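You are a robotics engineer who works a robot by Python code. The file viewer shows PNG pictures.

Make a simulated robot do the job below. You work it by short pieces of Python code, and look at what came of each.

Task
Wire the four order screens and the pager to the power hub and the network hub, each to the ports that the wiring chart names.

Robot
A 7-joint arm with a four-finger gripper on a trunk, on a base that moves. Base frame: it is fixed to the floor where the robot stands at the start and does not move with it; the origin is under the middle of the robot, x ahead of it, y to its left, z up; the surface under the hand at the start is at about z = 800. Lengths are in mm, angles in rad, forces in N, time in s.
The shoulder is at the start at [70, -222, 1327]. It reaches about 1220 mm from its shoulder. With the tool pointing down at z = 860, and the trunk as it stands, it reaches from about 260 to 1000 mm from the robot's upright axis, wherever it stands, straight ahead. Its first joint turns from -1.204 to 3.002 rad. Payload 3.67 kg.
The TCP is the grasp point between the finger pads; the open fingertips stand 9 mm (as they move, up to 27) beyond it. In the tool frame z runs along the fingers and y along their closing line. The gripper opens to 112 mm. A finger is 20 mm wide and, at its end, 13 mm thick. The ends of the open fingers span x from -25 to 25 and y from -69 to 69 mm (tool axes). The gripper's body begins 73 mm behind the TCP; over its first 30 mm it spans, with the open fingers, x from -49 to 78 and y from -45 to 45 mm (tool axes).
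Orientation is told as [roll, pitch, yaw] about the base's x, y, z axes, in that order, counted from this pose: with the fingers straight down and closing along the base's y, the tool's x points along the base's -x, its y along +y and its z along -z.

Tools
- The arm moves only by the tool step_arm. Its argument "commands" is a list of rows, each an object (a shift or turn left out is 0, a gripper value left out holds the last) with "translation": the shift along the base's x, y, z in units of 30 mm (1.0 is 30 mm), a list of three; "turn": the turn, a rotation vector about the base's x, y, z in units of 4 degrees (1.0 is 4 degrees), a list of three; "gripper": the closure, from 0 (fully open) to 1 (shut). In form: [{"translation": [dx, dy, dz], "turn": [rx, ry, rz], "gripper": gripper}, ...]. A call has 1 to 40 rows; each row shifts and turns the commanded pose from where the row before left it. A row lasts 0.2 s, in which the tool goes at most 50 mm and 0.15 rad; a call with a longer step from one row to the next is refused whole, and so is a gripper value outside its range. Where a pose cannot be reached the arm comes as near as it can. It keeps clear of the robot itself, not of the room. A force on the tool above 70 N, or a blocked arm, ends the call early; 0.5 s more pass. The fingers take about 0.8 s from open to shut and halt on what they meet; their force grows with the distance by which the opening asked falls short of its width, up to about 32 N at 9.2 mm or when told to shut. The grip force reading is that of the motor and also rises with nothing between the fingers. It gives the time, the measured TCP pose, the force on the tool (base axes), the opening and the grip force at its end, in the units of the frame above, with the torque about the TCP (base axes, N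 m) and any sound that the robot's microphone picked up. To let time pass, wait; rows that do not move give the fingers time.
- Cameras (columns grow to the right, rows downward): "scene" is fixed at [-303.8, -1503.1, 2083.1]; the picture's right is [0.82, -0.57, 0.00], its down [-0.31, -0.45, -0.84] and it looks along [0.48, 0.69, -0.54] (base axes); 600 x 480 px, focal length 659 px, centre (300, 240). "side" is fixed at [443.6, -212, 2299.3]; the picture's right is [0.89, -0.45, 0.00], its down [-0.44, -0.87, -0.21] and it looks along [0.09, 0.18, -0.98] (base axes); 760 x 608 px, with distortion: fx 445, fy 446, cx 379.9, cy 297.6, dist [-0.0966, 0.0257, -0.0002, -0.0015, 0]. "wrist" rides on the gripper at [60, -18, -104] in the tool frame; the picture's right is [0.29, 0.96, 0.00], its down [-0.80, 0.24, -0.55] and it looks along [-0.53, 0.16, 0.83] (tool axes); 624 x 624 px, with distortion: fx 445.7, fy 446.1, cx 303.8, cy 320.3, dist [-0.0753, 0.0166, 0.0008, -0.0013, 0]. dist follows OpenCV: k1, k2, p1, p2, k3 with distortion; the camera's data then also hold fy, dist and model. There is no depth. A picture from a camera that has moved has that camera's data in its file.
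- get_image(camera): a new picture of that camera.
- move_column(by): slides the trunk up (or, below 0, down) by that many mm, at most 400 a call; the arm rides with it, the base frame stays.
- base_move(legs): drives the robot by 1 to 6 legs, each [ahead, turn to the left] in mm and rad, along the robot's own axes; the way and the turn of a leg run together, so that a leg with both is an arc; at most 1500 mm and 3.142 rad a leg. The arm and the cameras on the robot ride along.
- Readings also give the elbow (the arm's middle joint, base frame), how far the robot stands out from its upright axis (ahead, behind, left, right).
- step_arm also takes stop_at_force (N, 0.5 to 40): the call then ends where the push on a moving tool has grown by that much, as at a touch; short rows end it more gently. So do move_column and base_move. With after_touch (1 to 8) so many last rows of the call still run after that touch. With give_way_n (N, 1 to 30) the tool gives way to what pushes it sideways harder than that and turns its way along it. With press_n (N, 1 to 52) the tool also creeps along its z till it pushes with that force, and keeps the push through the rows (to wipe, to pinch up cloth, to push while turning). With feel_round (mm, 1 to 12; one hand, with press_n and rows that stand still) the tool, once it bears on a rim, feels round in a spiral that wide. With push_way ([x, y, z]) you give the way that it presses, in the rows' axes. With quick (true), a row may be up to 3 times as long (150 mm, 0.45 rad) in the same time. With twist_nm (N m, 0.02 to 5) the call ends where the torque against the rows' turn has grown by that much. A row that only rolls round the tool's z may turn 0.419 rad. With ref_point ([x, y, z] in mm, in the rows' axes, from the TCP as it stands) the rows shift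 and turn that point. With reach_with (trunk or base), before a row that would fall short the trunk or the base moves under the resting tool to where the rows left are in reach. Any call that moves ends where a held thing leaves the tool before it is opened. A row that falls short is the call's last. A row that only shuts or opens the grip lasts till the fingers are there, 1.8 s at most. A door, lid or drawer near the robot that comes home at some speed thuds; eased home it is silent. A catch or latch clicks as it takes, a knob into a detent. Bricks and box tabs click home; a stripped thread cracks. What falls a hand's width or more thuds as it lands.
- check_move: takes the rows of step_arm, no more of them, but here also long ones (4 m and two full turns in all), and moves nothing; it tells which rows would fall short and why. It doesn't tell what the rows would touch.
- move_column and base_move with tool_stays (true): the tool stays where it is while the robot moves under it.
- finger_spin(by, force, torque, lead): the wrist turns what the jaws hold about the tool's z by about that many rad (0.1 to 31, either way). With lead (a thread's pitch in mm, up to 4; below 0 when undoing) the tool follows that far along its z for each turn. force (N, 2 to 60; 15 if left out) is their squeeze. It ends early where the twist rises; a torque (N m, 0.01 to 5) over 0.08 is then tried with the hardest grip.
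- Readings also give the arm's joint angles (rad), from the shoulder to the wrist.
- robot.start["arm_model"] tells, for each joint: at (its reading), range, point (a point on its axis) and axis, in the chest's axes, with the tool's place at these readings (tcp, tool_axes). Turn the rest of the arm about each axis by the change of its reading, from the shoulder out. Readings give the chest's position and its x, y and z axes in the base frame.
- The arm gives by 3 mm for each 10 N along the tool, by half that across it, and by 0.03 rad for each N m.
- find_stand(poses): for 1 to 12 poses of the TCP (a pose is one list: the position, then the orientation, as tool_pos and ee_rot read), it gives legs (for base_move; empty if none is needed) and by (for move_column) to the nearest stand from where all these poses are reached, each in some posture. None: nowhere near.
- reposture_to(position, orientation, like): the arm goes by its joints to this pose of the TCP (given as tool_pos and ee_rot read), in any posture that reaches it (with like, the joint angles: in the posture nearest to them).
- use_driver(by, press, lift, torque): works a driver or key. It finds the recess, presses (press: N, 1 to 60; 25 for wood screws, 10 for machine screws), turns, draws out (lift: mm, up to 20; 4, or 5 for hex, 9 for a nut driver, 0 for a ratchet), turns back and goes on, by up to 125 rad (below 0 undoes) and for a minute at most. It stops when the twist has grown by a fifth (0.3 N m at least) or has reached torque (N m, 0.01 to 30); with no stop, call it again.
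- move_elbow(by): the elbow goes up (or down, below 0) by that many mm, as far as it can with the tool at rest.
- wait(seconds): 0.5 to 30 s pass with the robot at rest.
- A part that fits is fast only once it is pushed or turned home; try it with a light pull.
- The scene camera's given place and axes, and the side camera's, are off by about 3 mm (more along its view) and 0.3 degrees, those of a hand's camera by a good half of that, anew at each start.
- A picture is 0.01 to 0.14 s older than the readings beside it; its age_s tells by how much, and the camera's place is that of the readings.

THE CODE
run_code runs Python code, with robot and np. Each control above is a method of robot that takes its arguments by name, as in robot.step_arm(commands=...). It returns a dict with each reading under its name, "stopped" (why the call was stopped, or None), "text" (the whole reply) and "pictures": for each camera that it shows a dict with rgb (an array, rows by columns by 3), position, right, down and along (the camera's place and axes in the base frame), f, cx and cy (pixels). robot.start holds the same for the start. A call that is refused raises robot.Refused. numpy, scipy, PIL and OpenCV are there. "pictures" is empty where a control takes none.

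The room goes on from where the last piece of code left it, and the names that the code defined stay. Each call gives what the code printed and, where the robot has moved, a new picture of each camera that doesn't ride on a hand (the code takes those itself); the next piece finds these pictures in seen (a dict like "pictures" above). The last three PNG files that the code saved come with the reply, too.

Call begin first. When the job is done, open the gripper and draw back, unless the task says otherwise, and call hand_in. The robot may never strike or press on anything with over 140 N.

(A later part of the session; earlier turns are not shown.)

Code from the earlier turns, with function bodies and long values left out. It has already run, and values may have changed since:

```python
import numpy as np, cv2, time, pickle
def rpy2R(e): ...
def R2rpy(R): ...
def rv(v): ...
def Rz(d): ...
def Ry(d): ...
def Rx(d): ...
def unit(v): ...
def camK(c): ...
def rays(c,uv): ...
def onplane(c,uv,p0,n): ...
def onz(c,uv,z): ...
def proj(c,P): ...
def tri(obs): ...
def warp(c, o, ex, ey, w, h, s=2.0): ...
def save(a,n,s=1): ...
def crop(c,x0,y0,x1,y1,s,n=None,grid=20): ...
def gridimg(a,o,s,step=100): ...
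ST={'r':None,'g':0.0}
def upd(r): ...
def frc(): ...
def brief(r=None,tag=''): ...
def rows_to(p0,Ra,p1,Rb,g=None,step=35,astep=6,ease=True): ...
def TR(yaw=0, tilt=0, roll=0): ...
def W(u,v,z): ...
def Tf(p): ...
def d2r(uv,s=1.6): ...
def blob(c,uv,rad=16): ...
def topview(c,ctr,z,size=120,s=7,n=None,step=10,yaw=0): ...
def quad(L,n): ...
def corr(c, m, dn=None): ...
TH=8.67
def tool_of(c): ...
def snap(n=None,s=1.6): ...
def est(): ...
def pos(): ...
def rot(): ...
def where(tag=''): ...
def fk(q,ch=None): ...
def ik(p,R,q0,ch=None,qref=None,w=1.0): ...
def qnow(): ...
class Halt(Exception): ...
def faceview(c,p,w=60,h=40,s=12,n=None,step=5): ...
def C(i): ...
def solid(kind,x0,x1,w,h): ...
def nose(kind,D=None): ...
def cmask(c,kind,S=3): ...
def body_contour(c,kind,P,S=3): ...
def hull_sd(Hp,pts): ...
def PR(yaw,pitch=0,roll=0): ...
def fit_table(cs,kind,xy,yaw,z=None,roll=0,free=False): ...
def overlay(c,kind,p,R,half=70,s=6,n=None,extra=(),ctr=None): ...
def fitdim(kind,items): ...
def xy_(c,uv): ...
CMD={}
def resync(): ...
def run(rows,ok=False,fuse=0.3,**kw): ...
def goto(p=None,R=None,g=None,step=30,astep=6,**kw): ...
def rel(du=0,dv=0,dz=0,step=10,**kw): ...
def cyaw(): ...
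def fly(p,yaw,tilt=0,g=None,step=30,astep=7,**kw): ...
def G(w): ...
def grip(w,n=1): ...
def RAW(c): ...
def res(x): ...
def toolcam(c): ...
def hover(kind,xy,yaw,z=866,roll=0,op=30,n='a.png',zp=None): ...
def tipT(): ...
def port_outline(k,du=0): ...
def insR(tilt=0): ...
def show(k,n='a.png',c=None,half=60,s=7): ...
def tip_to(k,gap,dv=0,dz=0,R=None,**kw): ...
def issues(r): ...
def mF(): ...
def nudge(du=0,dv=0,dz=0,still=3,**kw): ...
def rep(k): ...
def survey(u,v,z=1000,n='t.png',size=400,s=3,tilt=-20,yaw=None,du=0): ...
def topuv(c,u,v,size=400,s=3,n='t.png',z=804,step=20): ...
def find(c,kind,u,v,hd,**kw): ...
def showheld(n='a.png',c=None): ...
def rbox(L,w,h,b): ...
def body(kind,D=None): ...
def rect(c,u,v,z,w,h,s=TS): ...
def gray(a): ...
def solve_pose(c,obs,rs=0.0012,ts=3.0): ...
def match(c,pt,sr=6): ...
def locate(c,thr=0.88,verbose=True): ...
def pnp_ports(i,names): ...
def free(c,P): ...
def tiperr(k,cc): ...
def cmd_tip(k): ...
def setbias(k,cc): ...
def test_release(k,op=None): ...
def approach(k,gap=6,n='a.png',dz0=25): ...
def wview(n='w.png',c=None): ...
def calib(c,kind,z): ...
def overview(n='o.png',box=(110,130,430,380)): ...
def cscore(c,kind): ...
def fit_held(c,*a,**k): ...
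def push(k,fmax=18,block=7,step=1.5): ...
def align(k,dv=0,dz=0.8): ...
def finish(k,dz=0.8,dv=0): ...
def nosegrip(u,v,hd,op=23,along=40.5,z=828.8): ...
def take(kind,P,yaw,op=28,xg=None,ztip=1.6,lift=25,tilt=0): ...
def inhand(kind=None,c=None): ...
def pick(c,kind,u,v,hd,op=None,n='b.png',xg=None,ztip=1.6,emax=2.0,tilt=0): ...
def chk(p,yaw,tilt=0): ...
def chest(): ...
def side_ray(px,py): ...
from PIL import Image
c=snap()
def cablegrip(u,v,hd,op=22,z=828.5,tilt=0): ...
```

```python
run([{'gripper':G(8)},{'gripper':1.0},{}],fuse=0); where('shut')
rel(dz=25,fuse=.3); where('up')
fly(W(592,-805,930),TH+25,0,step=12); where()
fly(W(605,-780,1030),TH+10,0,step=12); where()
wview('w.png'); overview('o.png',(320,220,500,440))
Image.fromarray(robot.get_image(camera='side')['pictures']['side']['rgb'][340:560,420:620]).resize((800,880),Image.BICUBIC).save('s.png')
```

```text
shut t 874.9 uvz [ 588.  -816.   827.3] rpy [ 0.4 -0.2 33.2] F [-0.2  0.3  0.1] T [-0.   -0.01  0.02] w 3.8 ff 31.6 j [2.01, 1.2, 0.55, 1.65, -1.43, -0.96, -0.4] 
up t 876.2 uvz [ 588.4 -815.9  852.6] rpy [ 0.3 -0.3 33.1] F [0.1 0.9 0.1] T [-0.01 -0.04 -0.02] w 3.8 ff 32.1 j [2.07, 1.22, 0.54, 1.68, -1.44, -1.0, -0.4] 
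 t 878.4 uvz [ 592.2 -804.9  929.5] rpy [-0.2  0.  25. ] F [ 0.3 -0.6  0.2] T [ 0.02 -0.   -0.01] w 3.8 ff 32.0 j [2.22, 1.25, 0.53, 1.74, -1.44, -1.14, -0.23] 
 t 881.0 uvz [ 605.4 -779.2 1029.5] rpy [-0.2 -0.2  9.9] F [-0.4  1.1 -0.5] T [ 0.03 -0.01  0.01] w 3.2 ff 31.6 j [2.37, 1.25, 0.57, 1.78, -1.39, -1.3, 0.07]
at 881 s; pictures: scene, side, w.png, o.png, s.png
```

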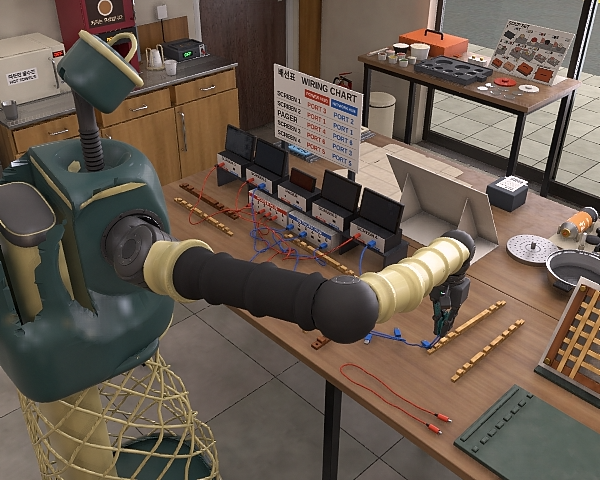

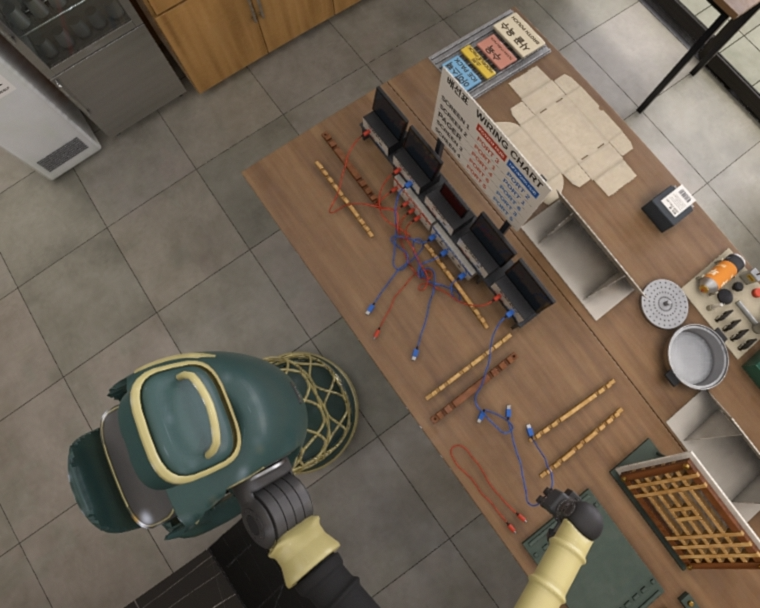

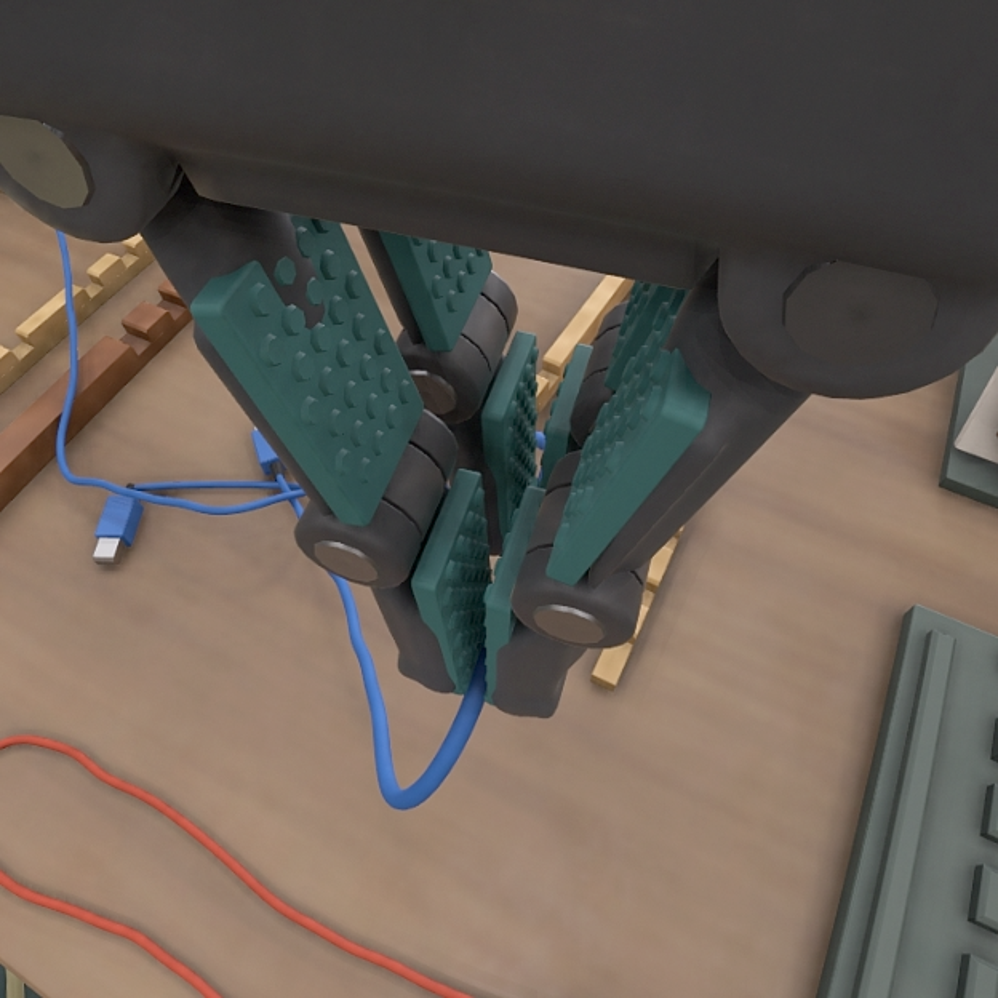

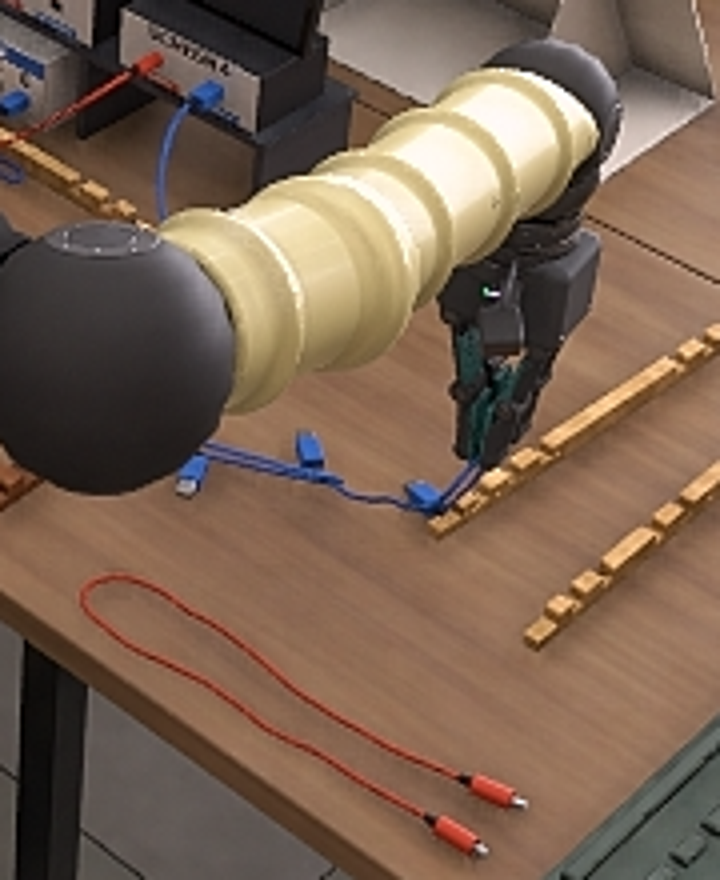

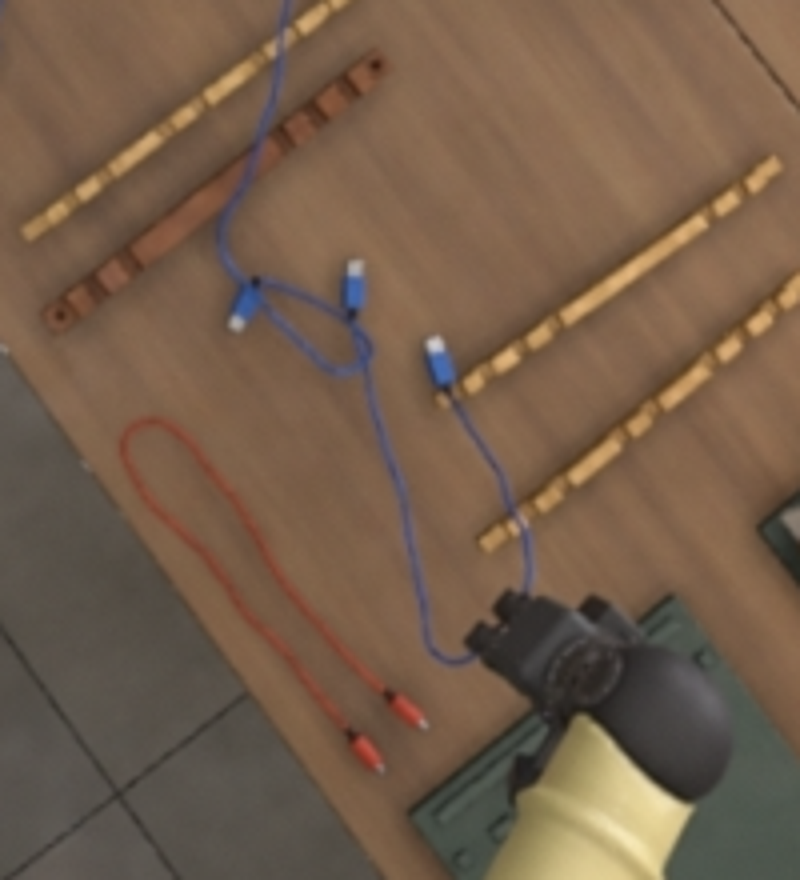

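```python
def sview(box,n='s.png',k=4):
    im=Image.fromarray(robot.get_image(camera='side')['pictures']['side']['rgb']).crop(box); im.resize((im.width*k,im.height*k),Image.BICUBIC).save(n)
fly(W(612,-750,1090),TH+5,0,step=10); where()
sview((420,340,620,560),'s0.png')
fly(W(615,-730,1160),TH,0,step=10); where()
wview('w.png'); sview((420,340,620,560))
```

```text
t 883.3 uvz [ 610.6 -752.4 1090. ] rpy [-0.2  0.1  4.6] F [-0.6 -0.6 -0.3] T [ 0.02 -0.01 -0.02] w 3.5 ff 31.8 j [2.43, 1.22, 0.61, 1.8, -1.34, -1.38, 0.2] 
 t 886.1 uvz [ 616.4 -730.6 1159.6] rpy [-0.2  0.  -0.2] F [ 0.2  0.1 -0.3] T [-0.01 -0.01 -0.02] w 3.5 ff 31.9 j [2.5, 1.18, 0.65, 1.81, -1.28, -1.47, 0.31]
at 887 s; pictures: scene, side, s0.png, w.png, s.png
```

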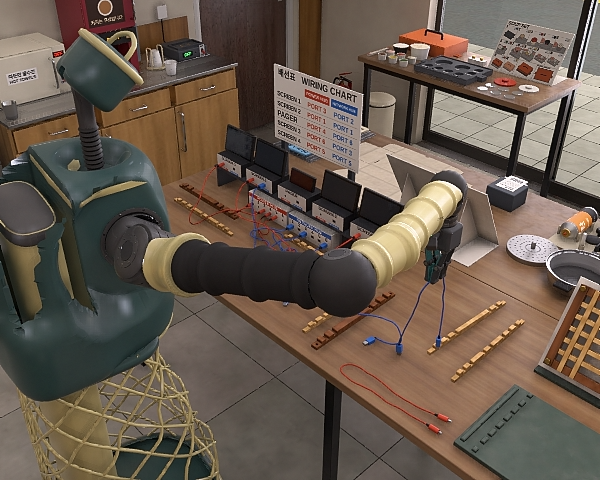

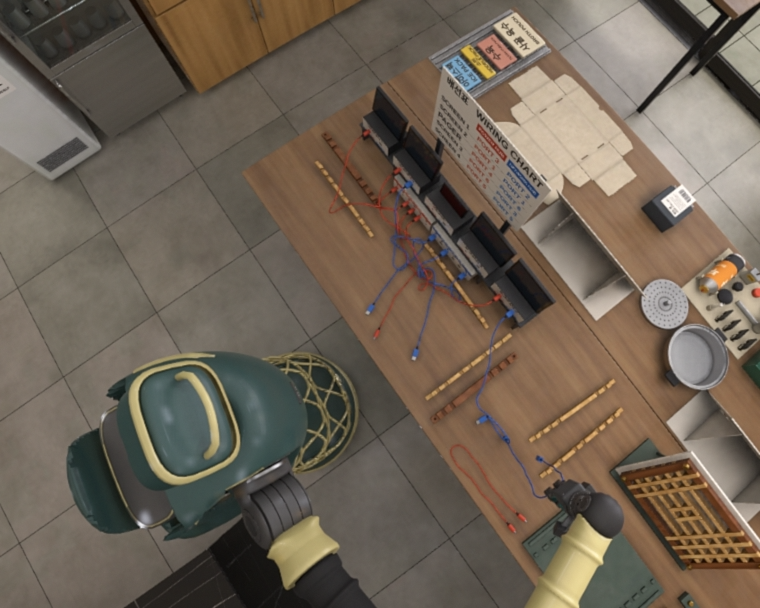

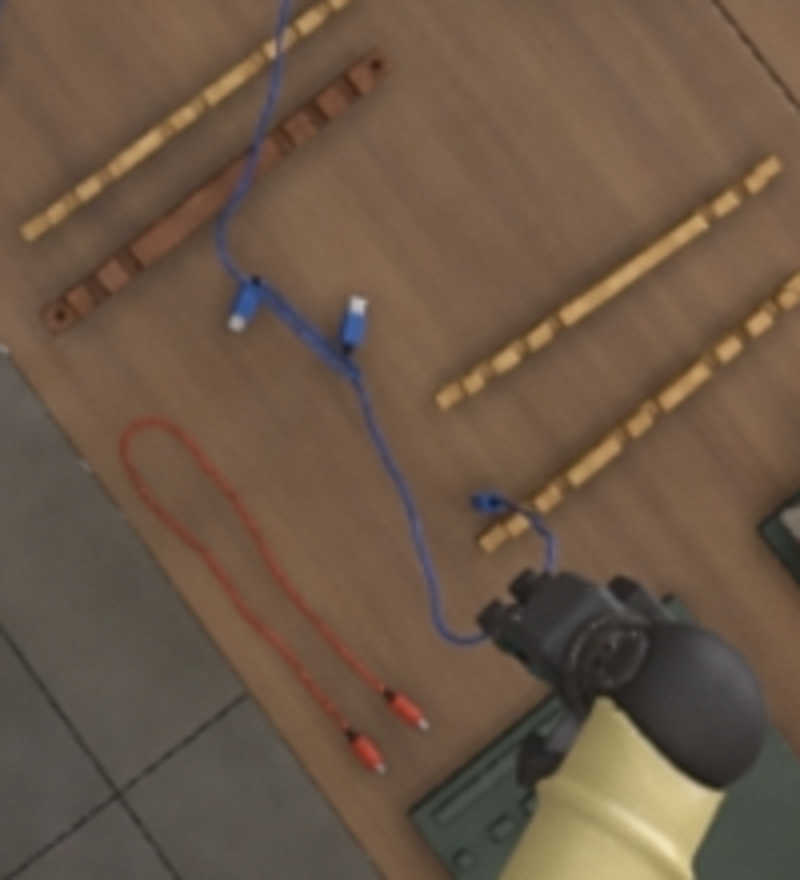

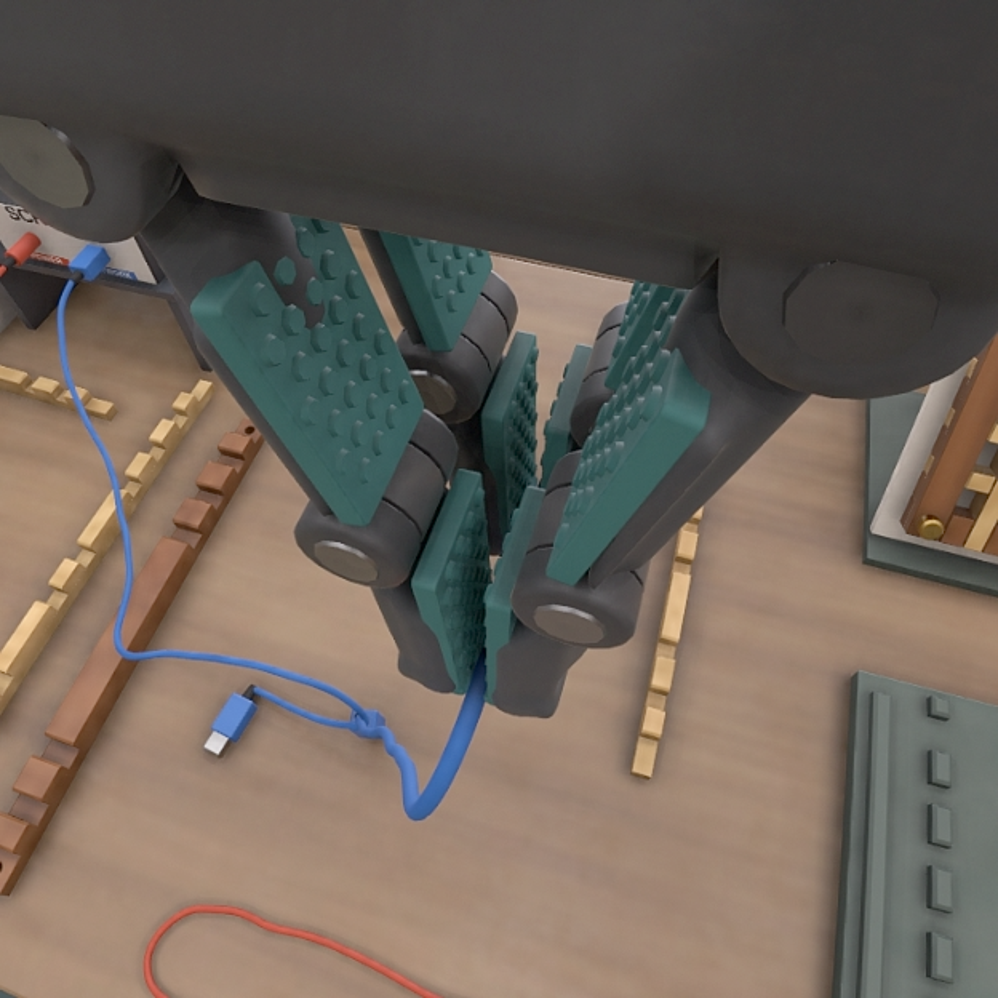

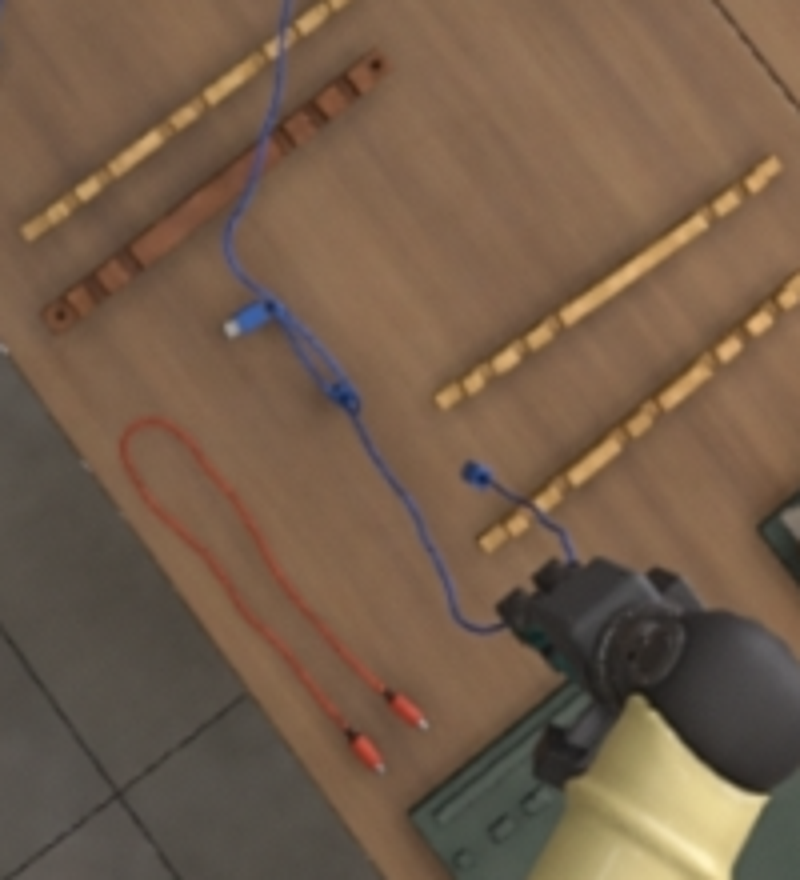

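```python
fly(W(665,-610,1175),TH,0,step=10); where()
wview('w0.png')
fly(W(665,-600,1250),TH,0,step=8); where()
wview('w.png'); sview((420,340,620,560))
```

```text
t 893.6 uvz [ 664.8 -610.3 1175.2] rpy [-0.1  0.  -0.2] F [-1.  -0.4 -1.2] T [ 0.05 -0.01  0.  ] w 3.4 ff 31.8 j [2.42, 0.98, 0.72, 1.84, -1.18, -1.37, 0.48] 
 t 897.5 uvz [ 665.9 -600.6 1249.4] rpy [-0.2  0.1 -0.2] F [ 0.6  0.1 -0.5] T [-0.02  0.   -0.02] w 3.4 ff 31.9 j [2.48, 0.95, 0.77, 1.8, -1.11, -1.48, 0.47]
at 898 s; pictures: scene, side, w0.png, w.png, s.png
```

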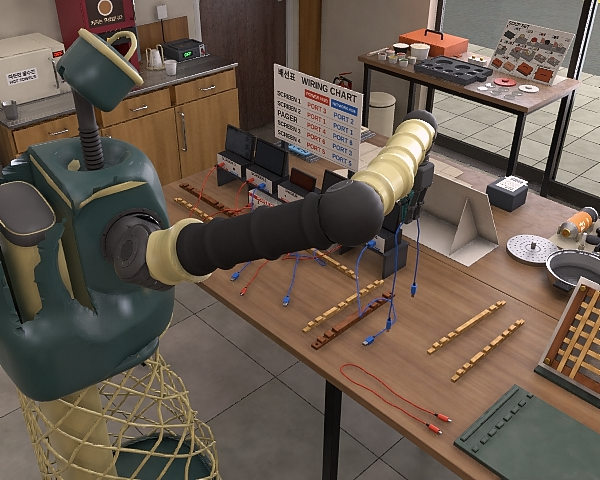

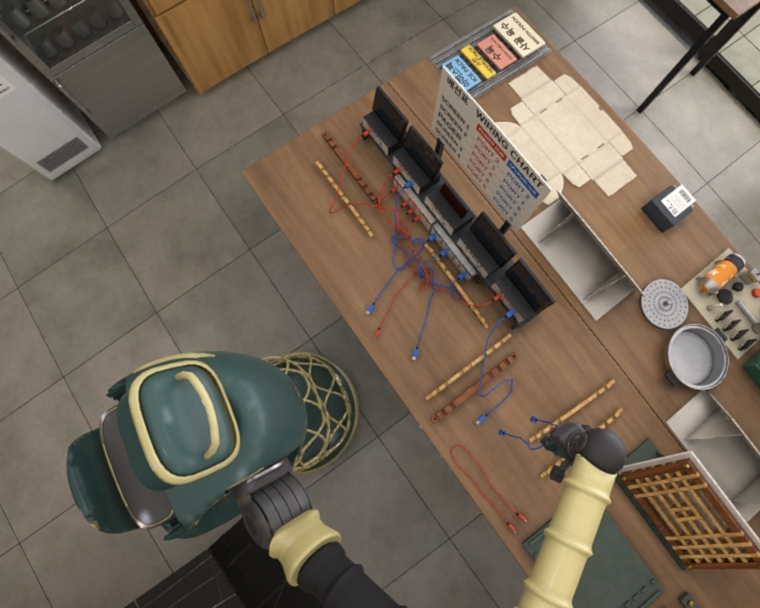

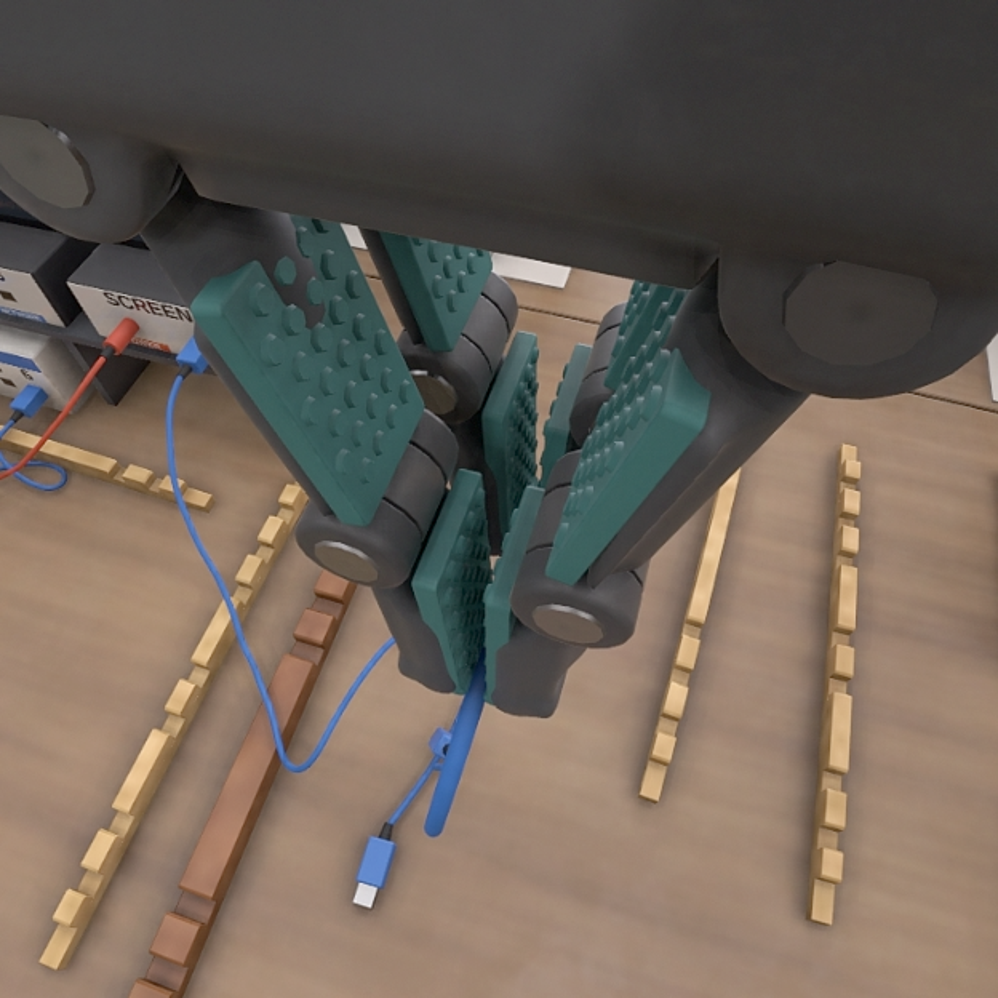

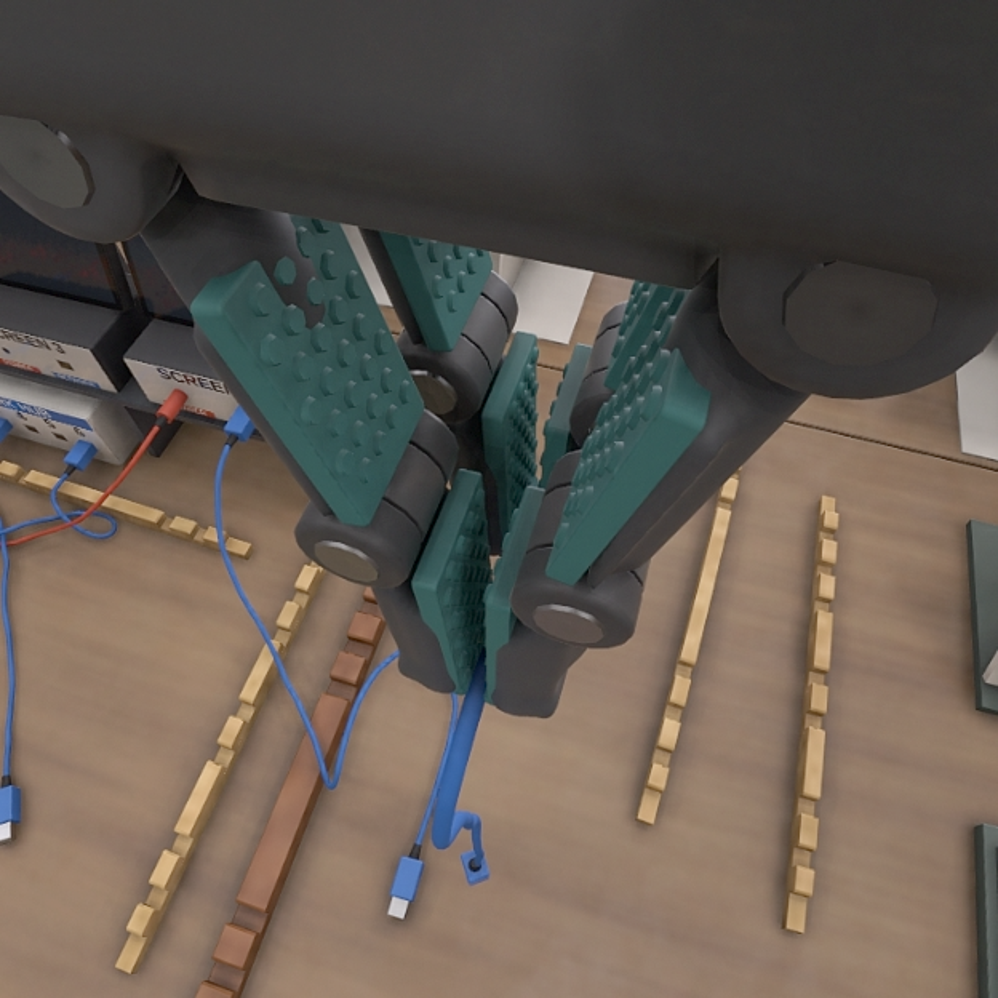

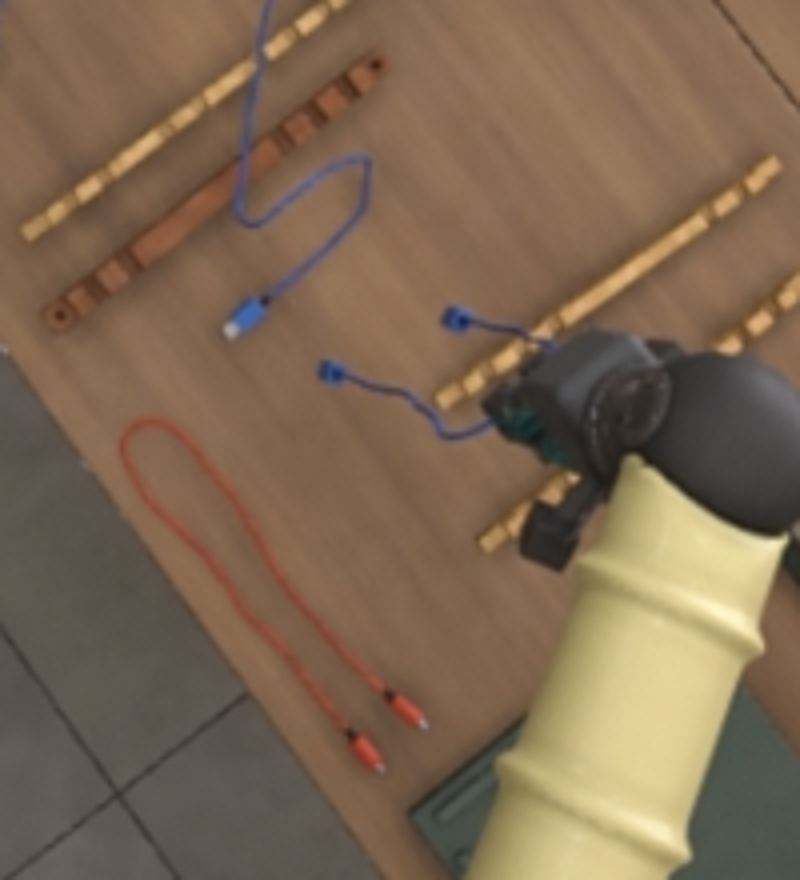

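```python
def scene_ray(px,py):
    s=seen['scene']; return np.array(s['position']),(px-s['cx'])/s['f']*np.array(s['right'])+(py-s['cy'])/s['f']*np.array(s['down'])+np.array(s['along'])
def tri(rays):
    A=np.zeros((3,3)); b=np.zeros(3)
    for o,d in rays:
        d=d/np.linalg.norm(d); M=np.eye(3)-np.outer(d,d); A+=M; b+=M@o
    return np.linalg.solve(A,b)
s=seen['side']
print(Tf(tri([scene_ray(389,325),side_ray(502.5,433)])),Tf(tri([scene_ray(414,289),side_ray(534,420)])))
fly(W(610,-480,1265),TH,0,step=15)
fly(W(600,0,1265),TH,0,step=18); where(); print(chest())
wview('w.png')
```

```text
[ 630.85 -594.55  892.76] [ 716.13 -602.45  977.66]
 t 910.4 uvz [ 599.5   -0.  1266.1] rpy [ 0.   0.3 -0.1] F [ 0.1  0.4 -0.2] T [0.   0.02 0.02] w 3.4 ff 31.5 j [2.43, 0.09, 1.14, 1.8, -0.73, -1.19, 1.2] 
[48.0, -115.9, 1256.1] [[1.0, 0.0061, -0.0002], [-0.0061, 1.0, 0.0002], [0.0002, -0.0002, 1.0]] base [47.4, -117.2, 0.002]
at 911 s; pictures: scene, side, w.png
```

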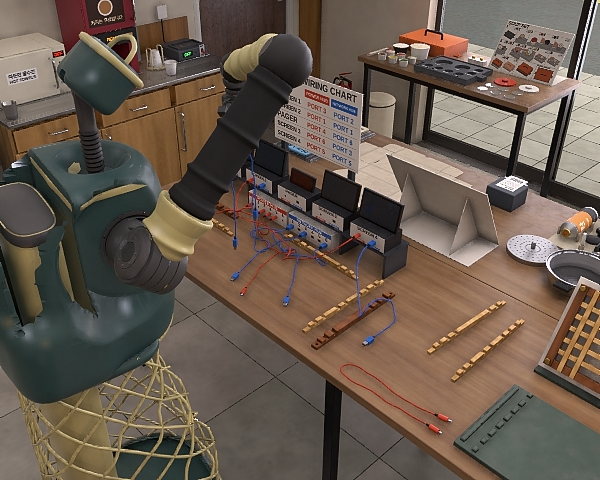

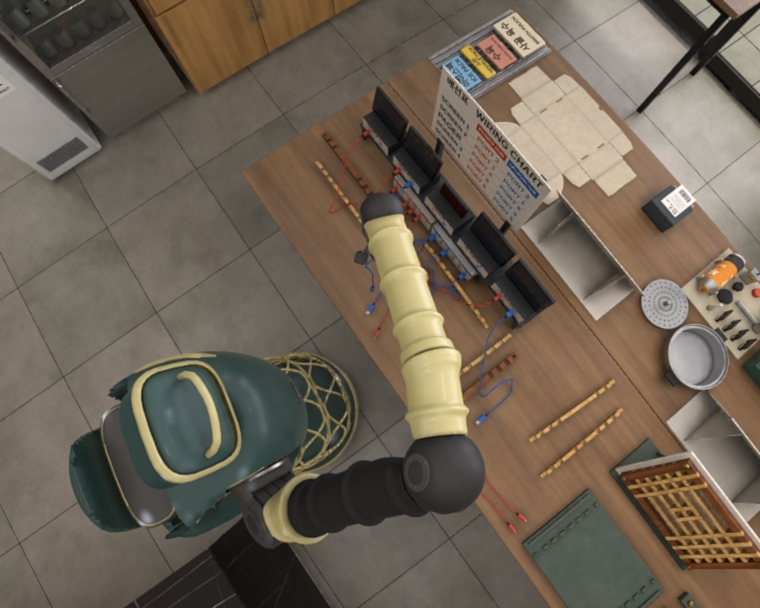

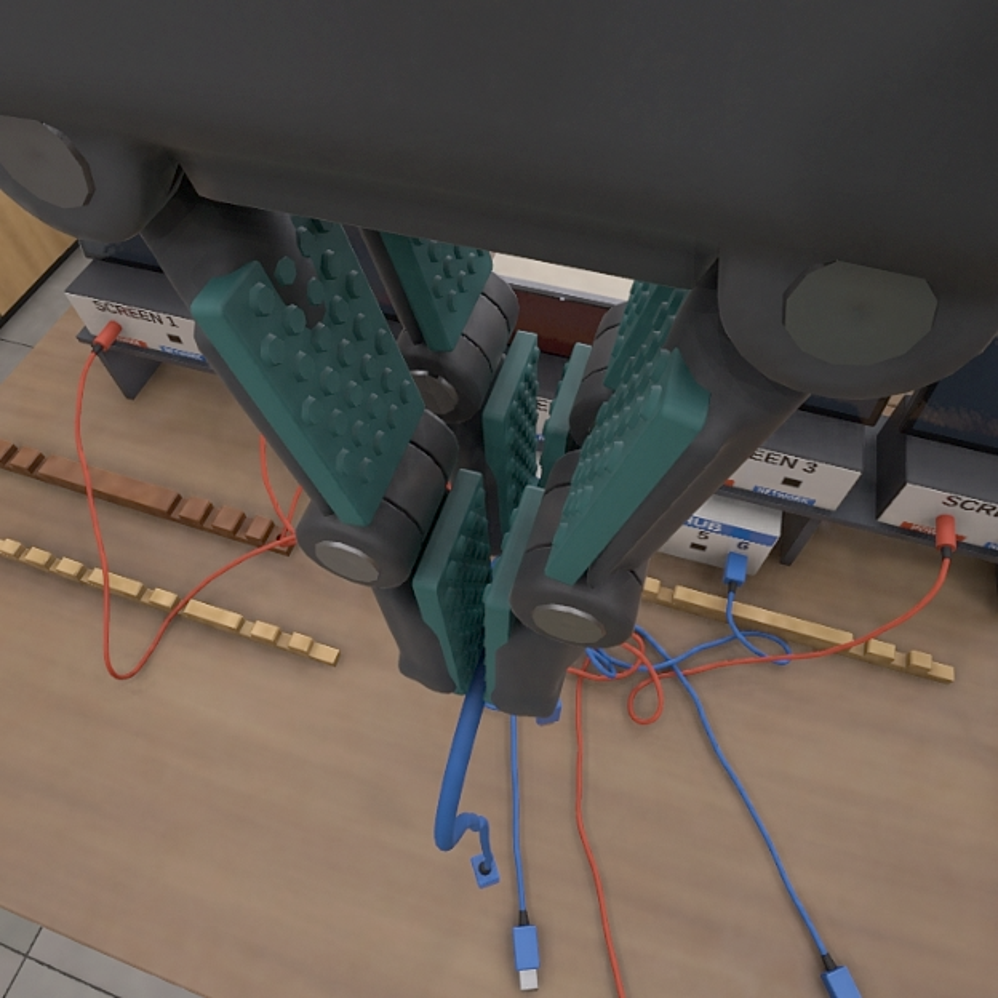

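```python
r=upd(robot.base_move(legs=[[0,0.36]],tool_stays=True)); resync(); print(r['stopped'],chest()); where()
for q,y in [((575,330,1230),0),((575,330,1180),0),((590,240,1080),0),((590,30,840),0),((540,330,828),90),((836,404,942),0),((823,103,849),0)]:
    print(q,y,chk(W(*q),TH+y))
```

```text
None [48.5, -115.9, 1255.8] [[0.9349, 0.3549, -0.0005], [-0.3549, 0.9349, 0.0004], [0.0006, -0.0002, 1.0]] base [49.4, -115.5, 0.36]
 t 917.3 uvz [ 600.8   -2.1 1264.3] rpy [-0.   0.1  0.1] F [1.1 0.1 0.6] T [-0.01  0.01 -0.02] w 3.4 ff 31.8 j [2.53, 0.41, 0.94, 2.0, -0.78, -1.18, 1.34] 
(575, 330, 1230) 0 every row is in reach
(575, 330, 1180) 0 every row is in reach
(590, 240, 1080) 0 every row is in reach
(590, 30, 840) 0 every row is in reach
(540, 330, 828) 90 every row is in reach
(836, 404, 942) 0 would fall short: row 10 (row 10: joint 2 at its end (1 is at the shoulder); short by 16.0 mm and 0.0 rad; no clear posture reaches the last pose from here; it does with the base 100.0 mm ahead and 0.0 to the left; it does with the tool turned by [0.419, -0.31
(823, 103, 849) 0 every row is in reach
at 918 s; pictures: scene, side
```

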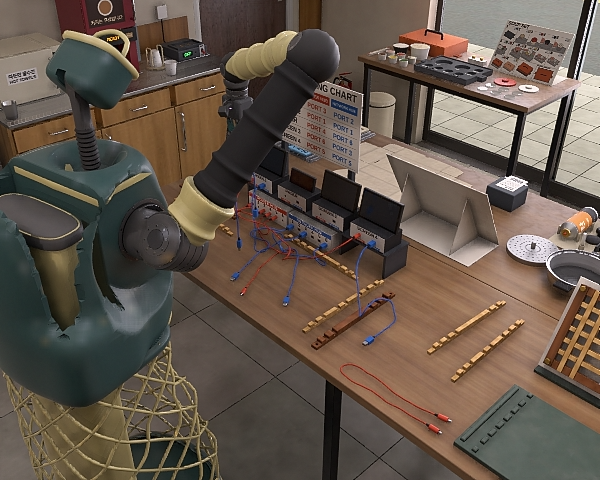

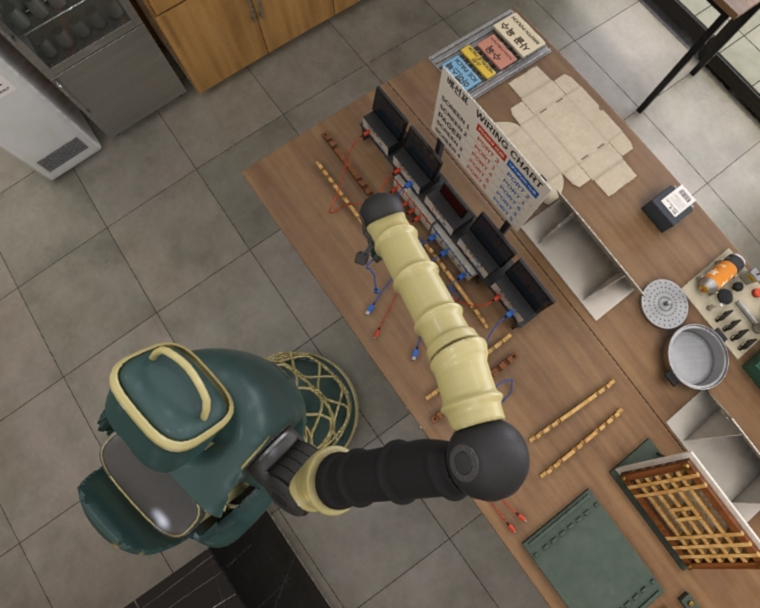

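```python
fly(W(570,350,1230),TH-10,0,step=18)
upd(robot.wait(seconds=2))
fly(W(570,350,1192),TH-10,0,step=10)
wview('w0.png')
fly(W(575,335,1175),TH-10,0,step=6)
fly(W(590,290,1158),TH-10,0,step=8)
fly(W(592,262,1115),TH-10,0,step=8); where()
wview('w.png'); overview('o.png',(140,130,320,310))
```

```text
t 936.3 uvz [ 593.5  261.1 1115.4] rpy [ -0.1  -0.3 -10. ] F [0.5 1.3 0. ] T [-0.02 -0.02 -0.03] w 3.4 ff 31.3 j [2.29, -0.13, 0.93, 1.62, -0.73, -0.99, 1.62]
at 937 s; pictures: scene, side, w0.png, w.png, o.png
```

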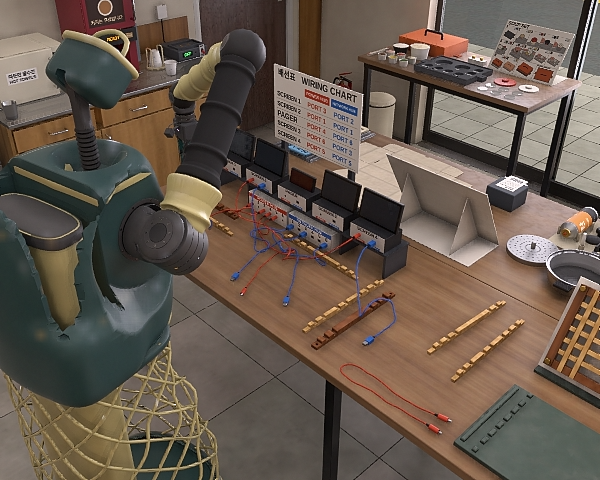

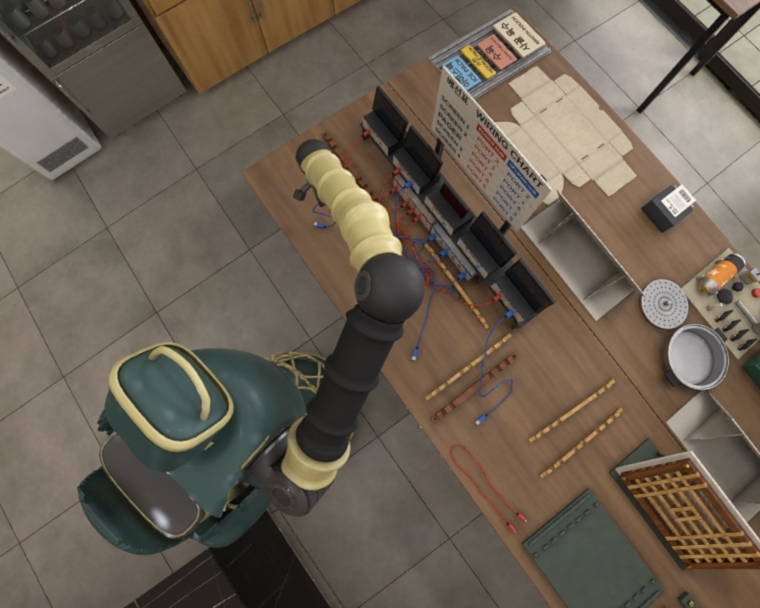

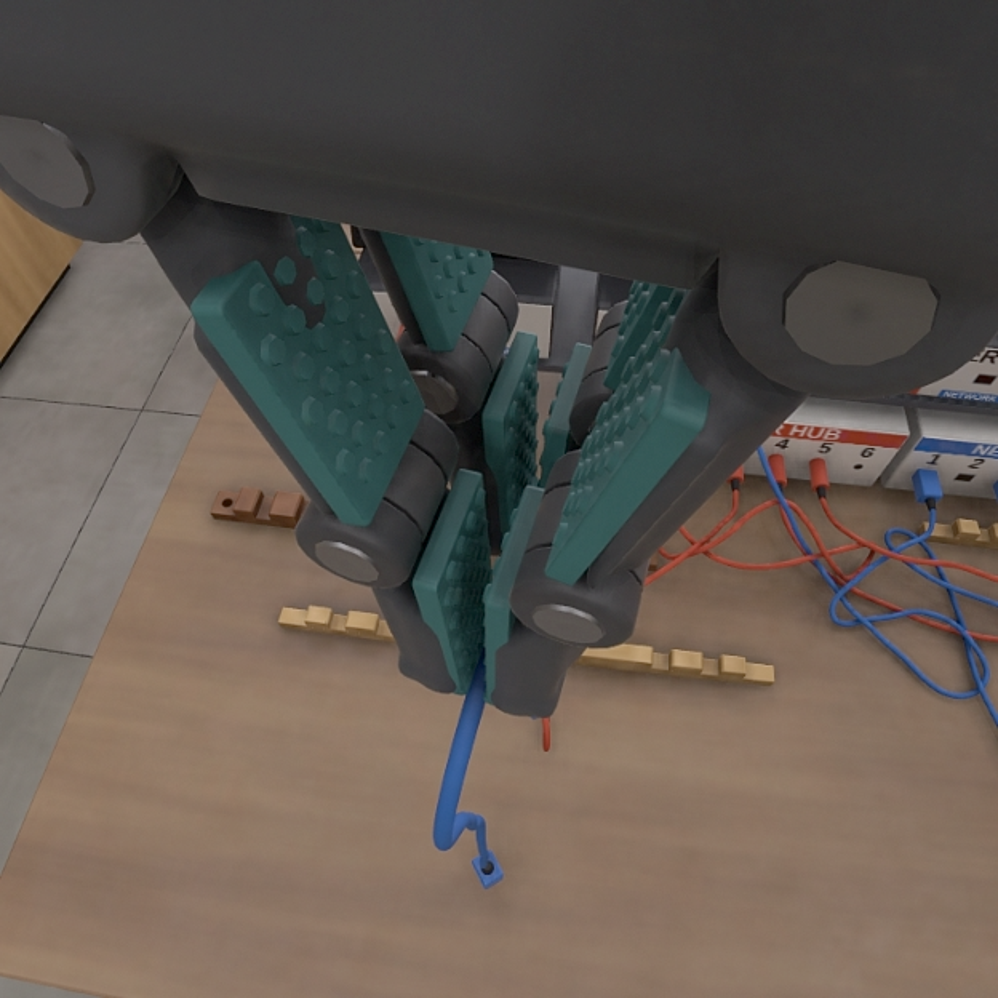

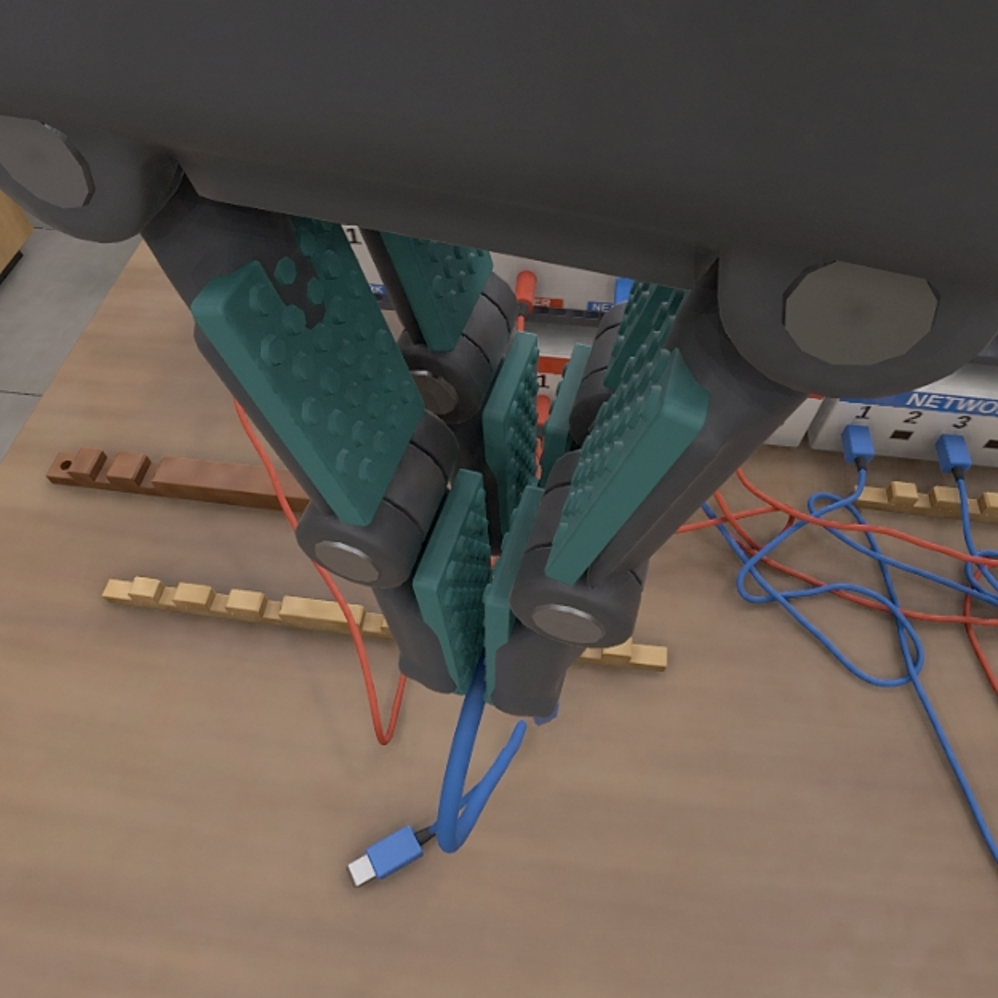

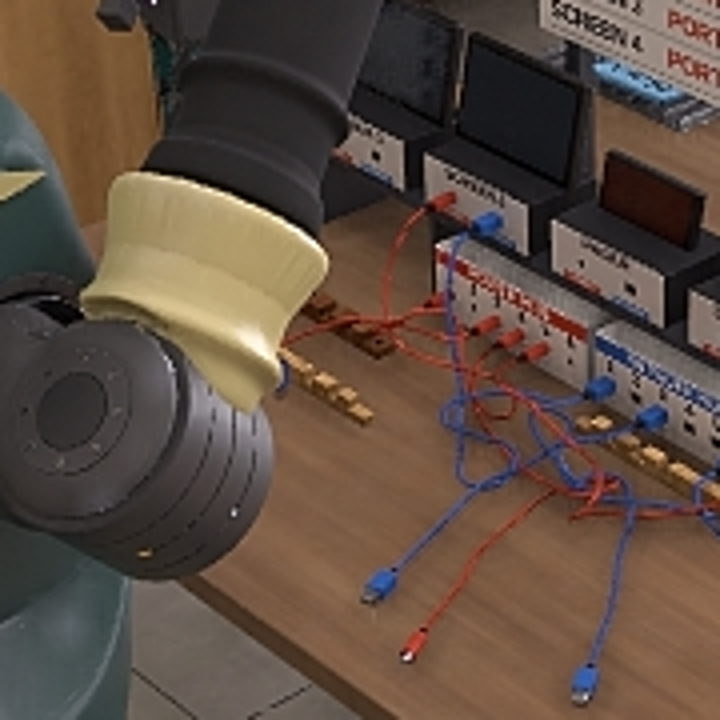

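```python
fly(W(585,252,1097),TH-10,0,step=6)
fly(W(584,235,1088),TH-10,0,step=6)
fly(W(584,190,1068),TH-10,0,step=8)
wview('w0.png')
fly(W(584,120,990),TH-10,0,step=12)
fly(W(584,65,890),TH-10,0,step=12)
fly(W(584,55,836),TH-10,0,step=10,stop_at_force=4); where()
wview('w.png')
```

```text
t 952.9 uvz [584.3  53.2 836.5] rpy [ -0.1  -0.2 -10. ] F [-0.8  0.2  0.5] T [-0.01 -0.04  0.04] w 3.4 ff 31.2 j [2.13, -0.15, 0.47, 1.98, -1.08, -0.36, 1.82]
at 953 s; pictures: scene, side, w0.png, w.png
```

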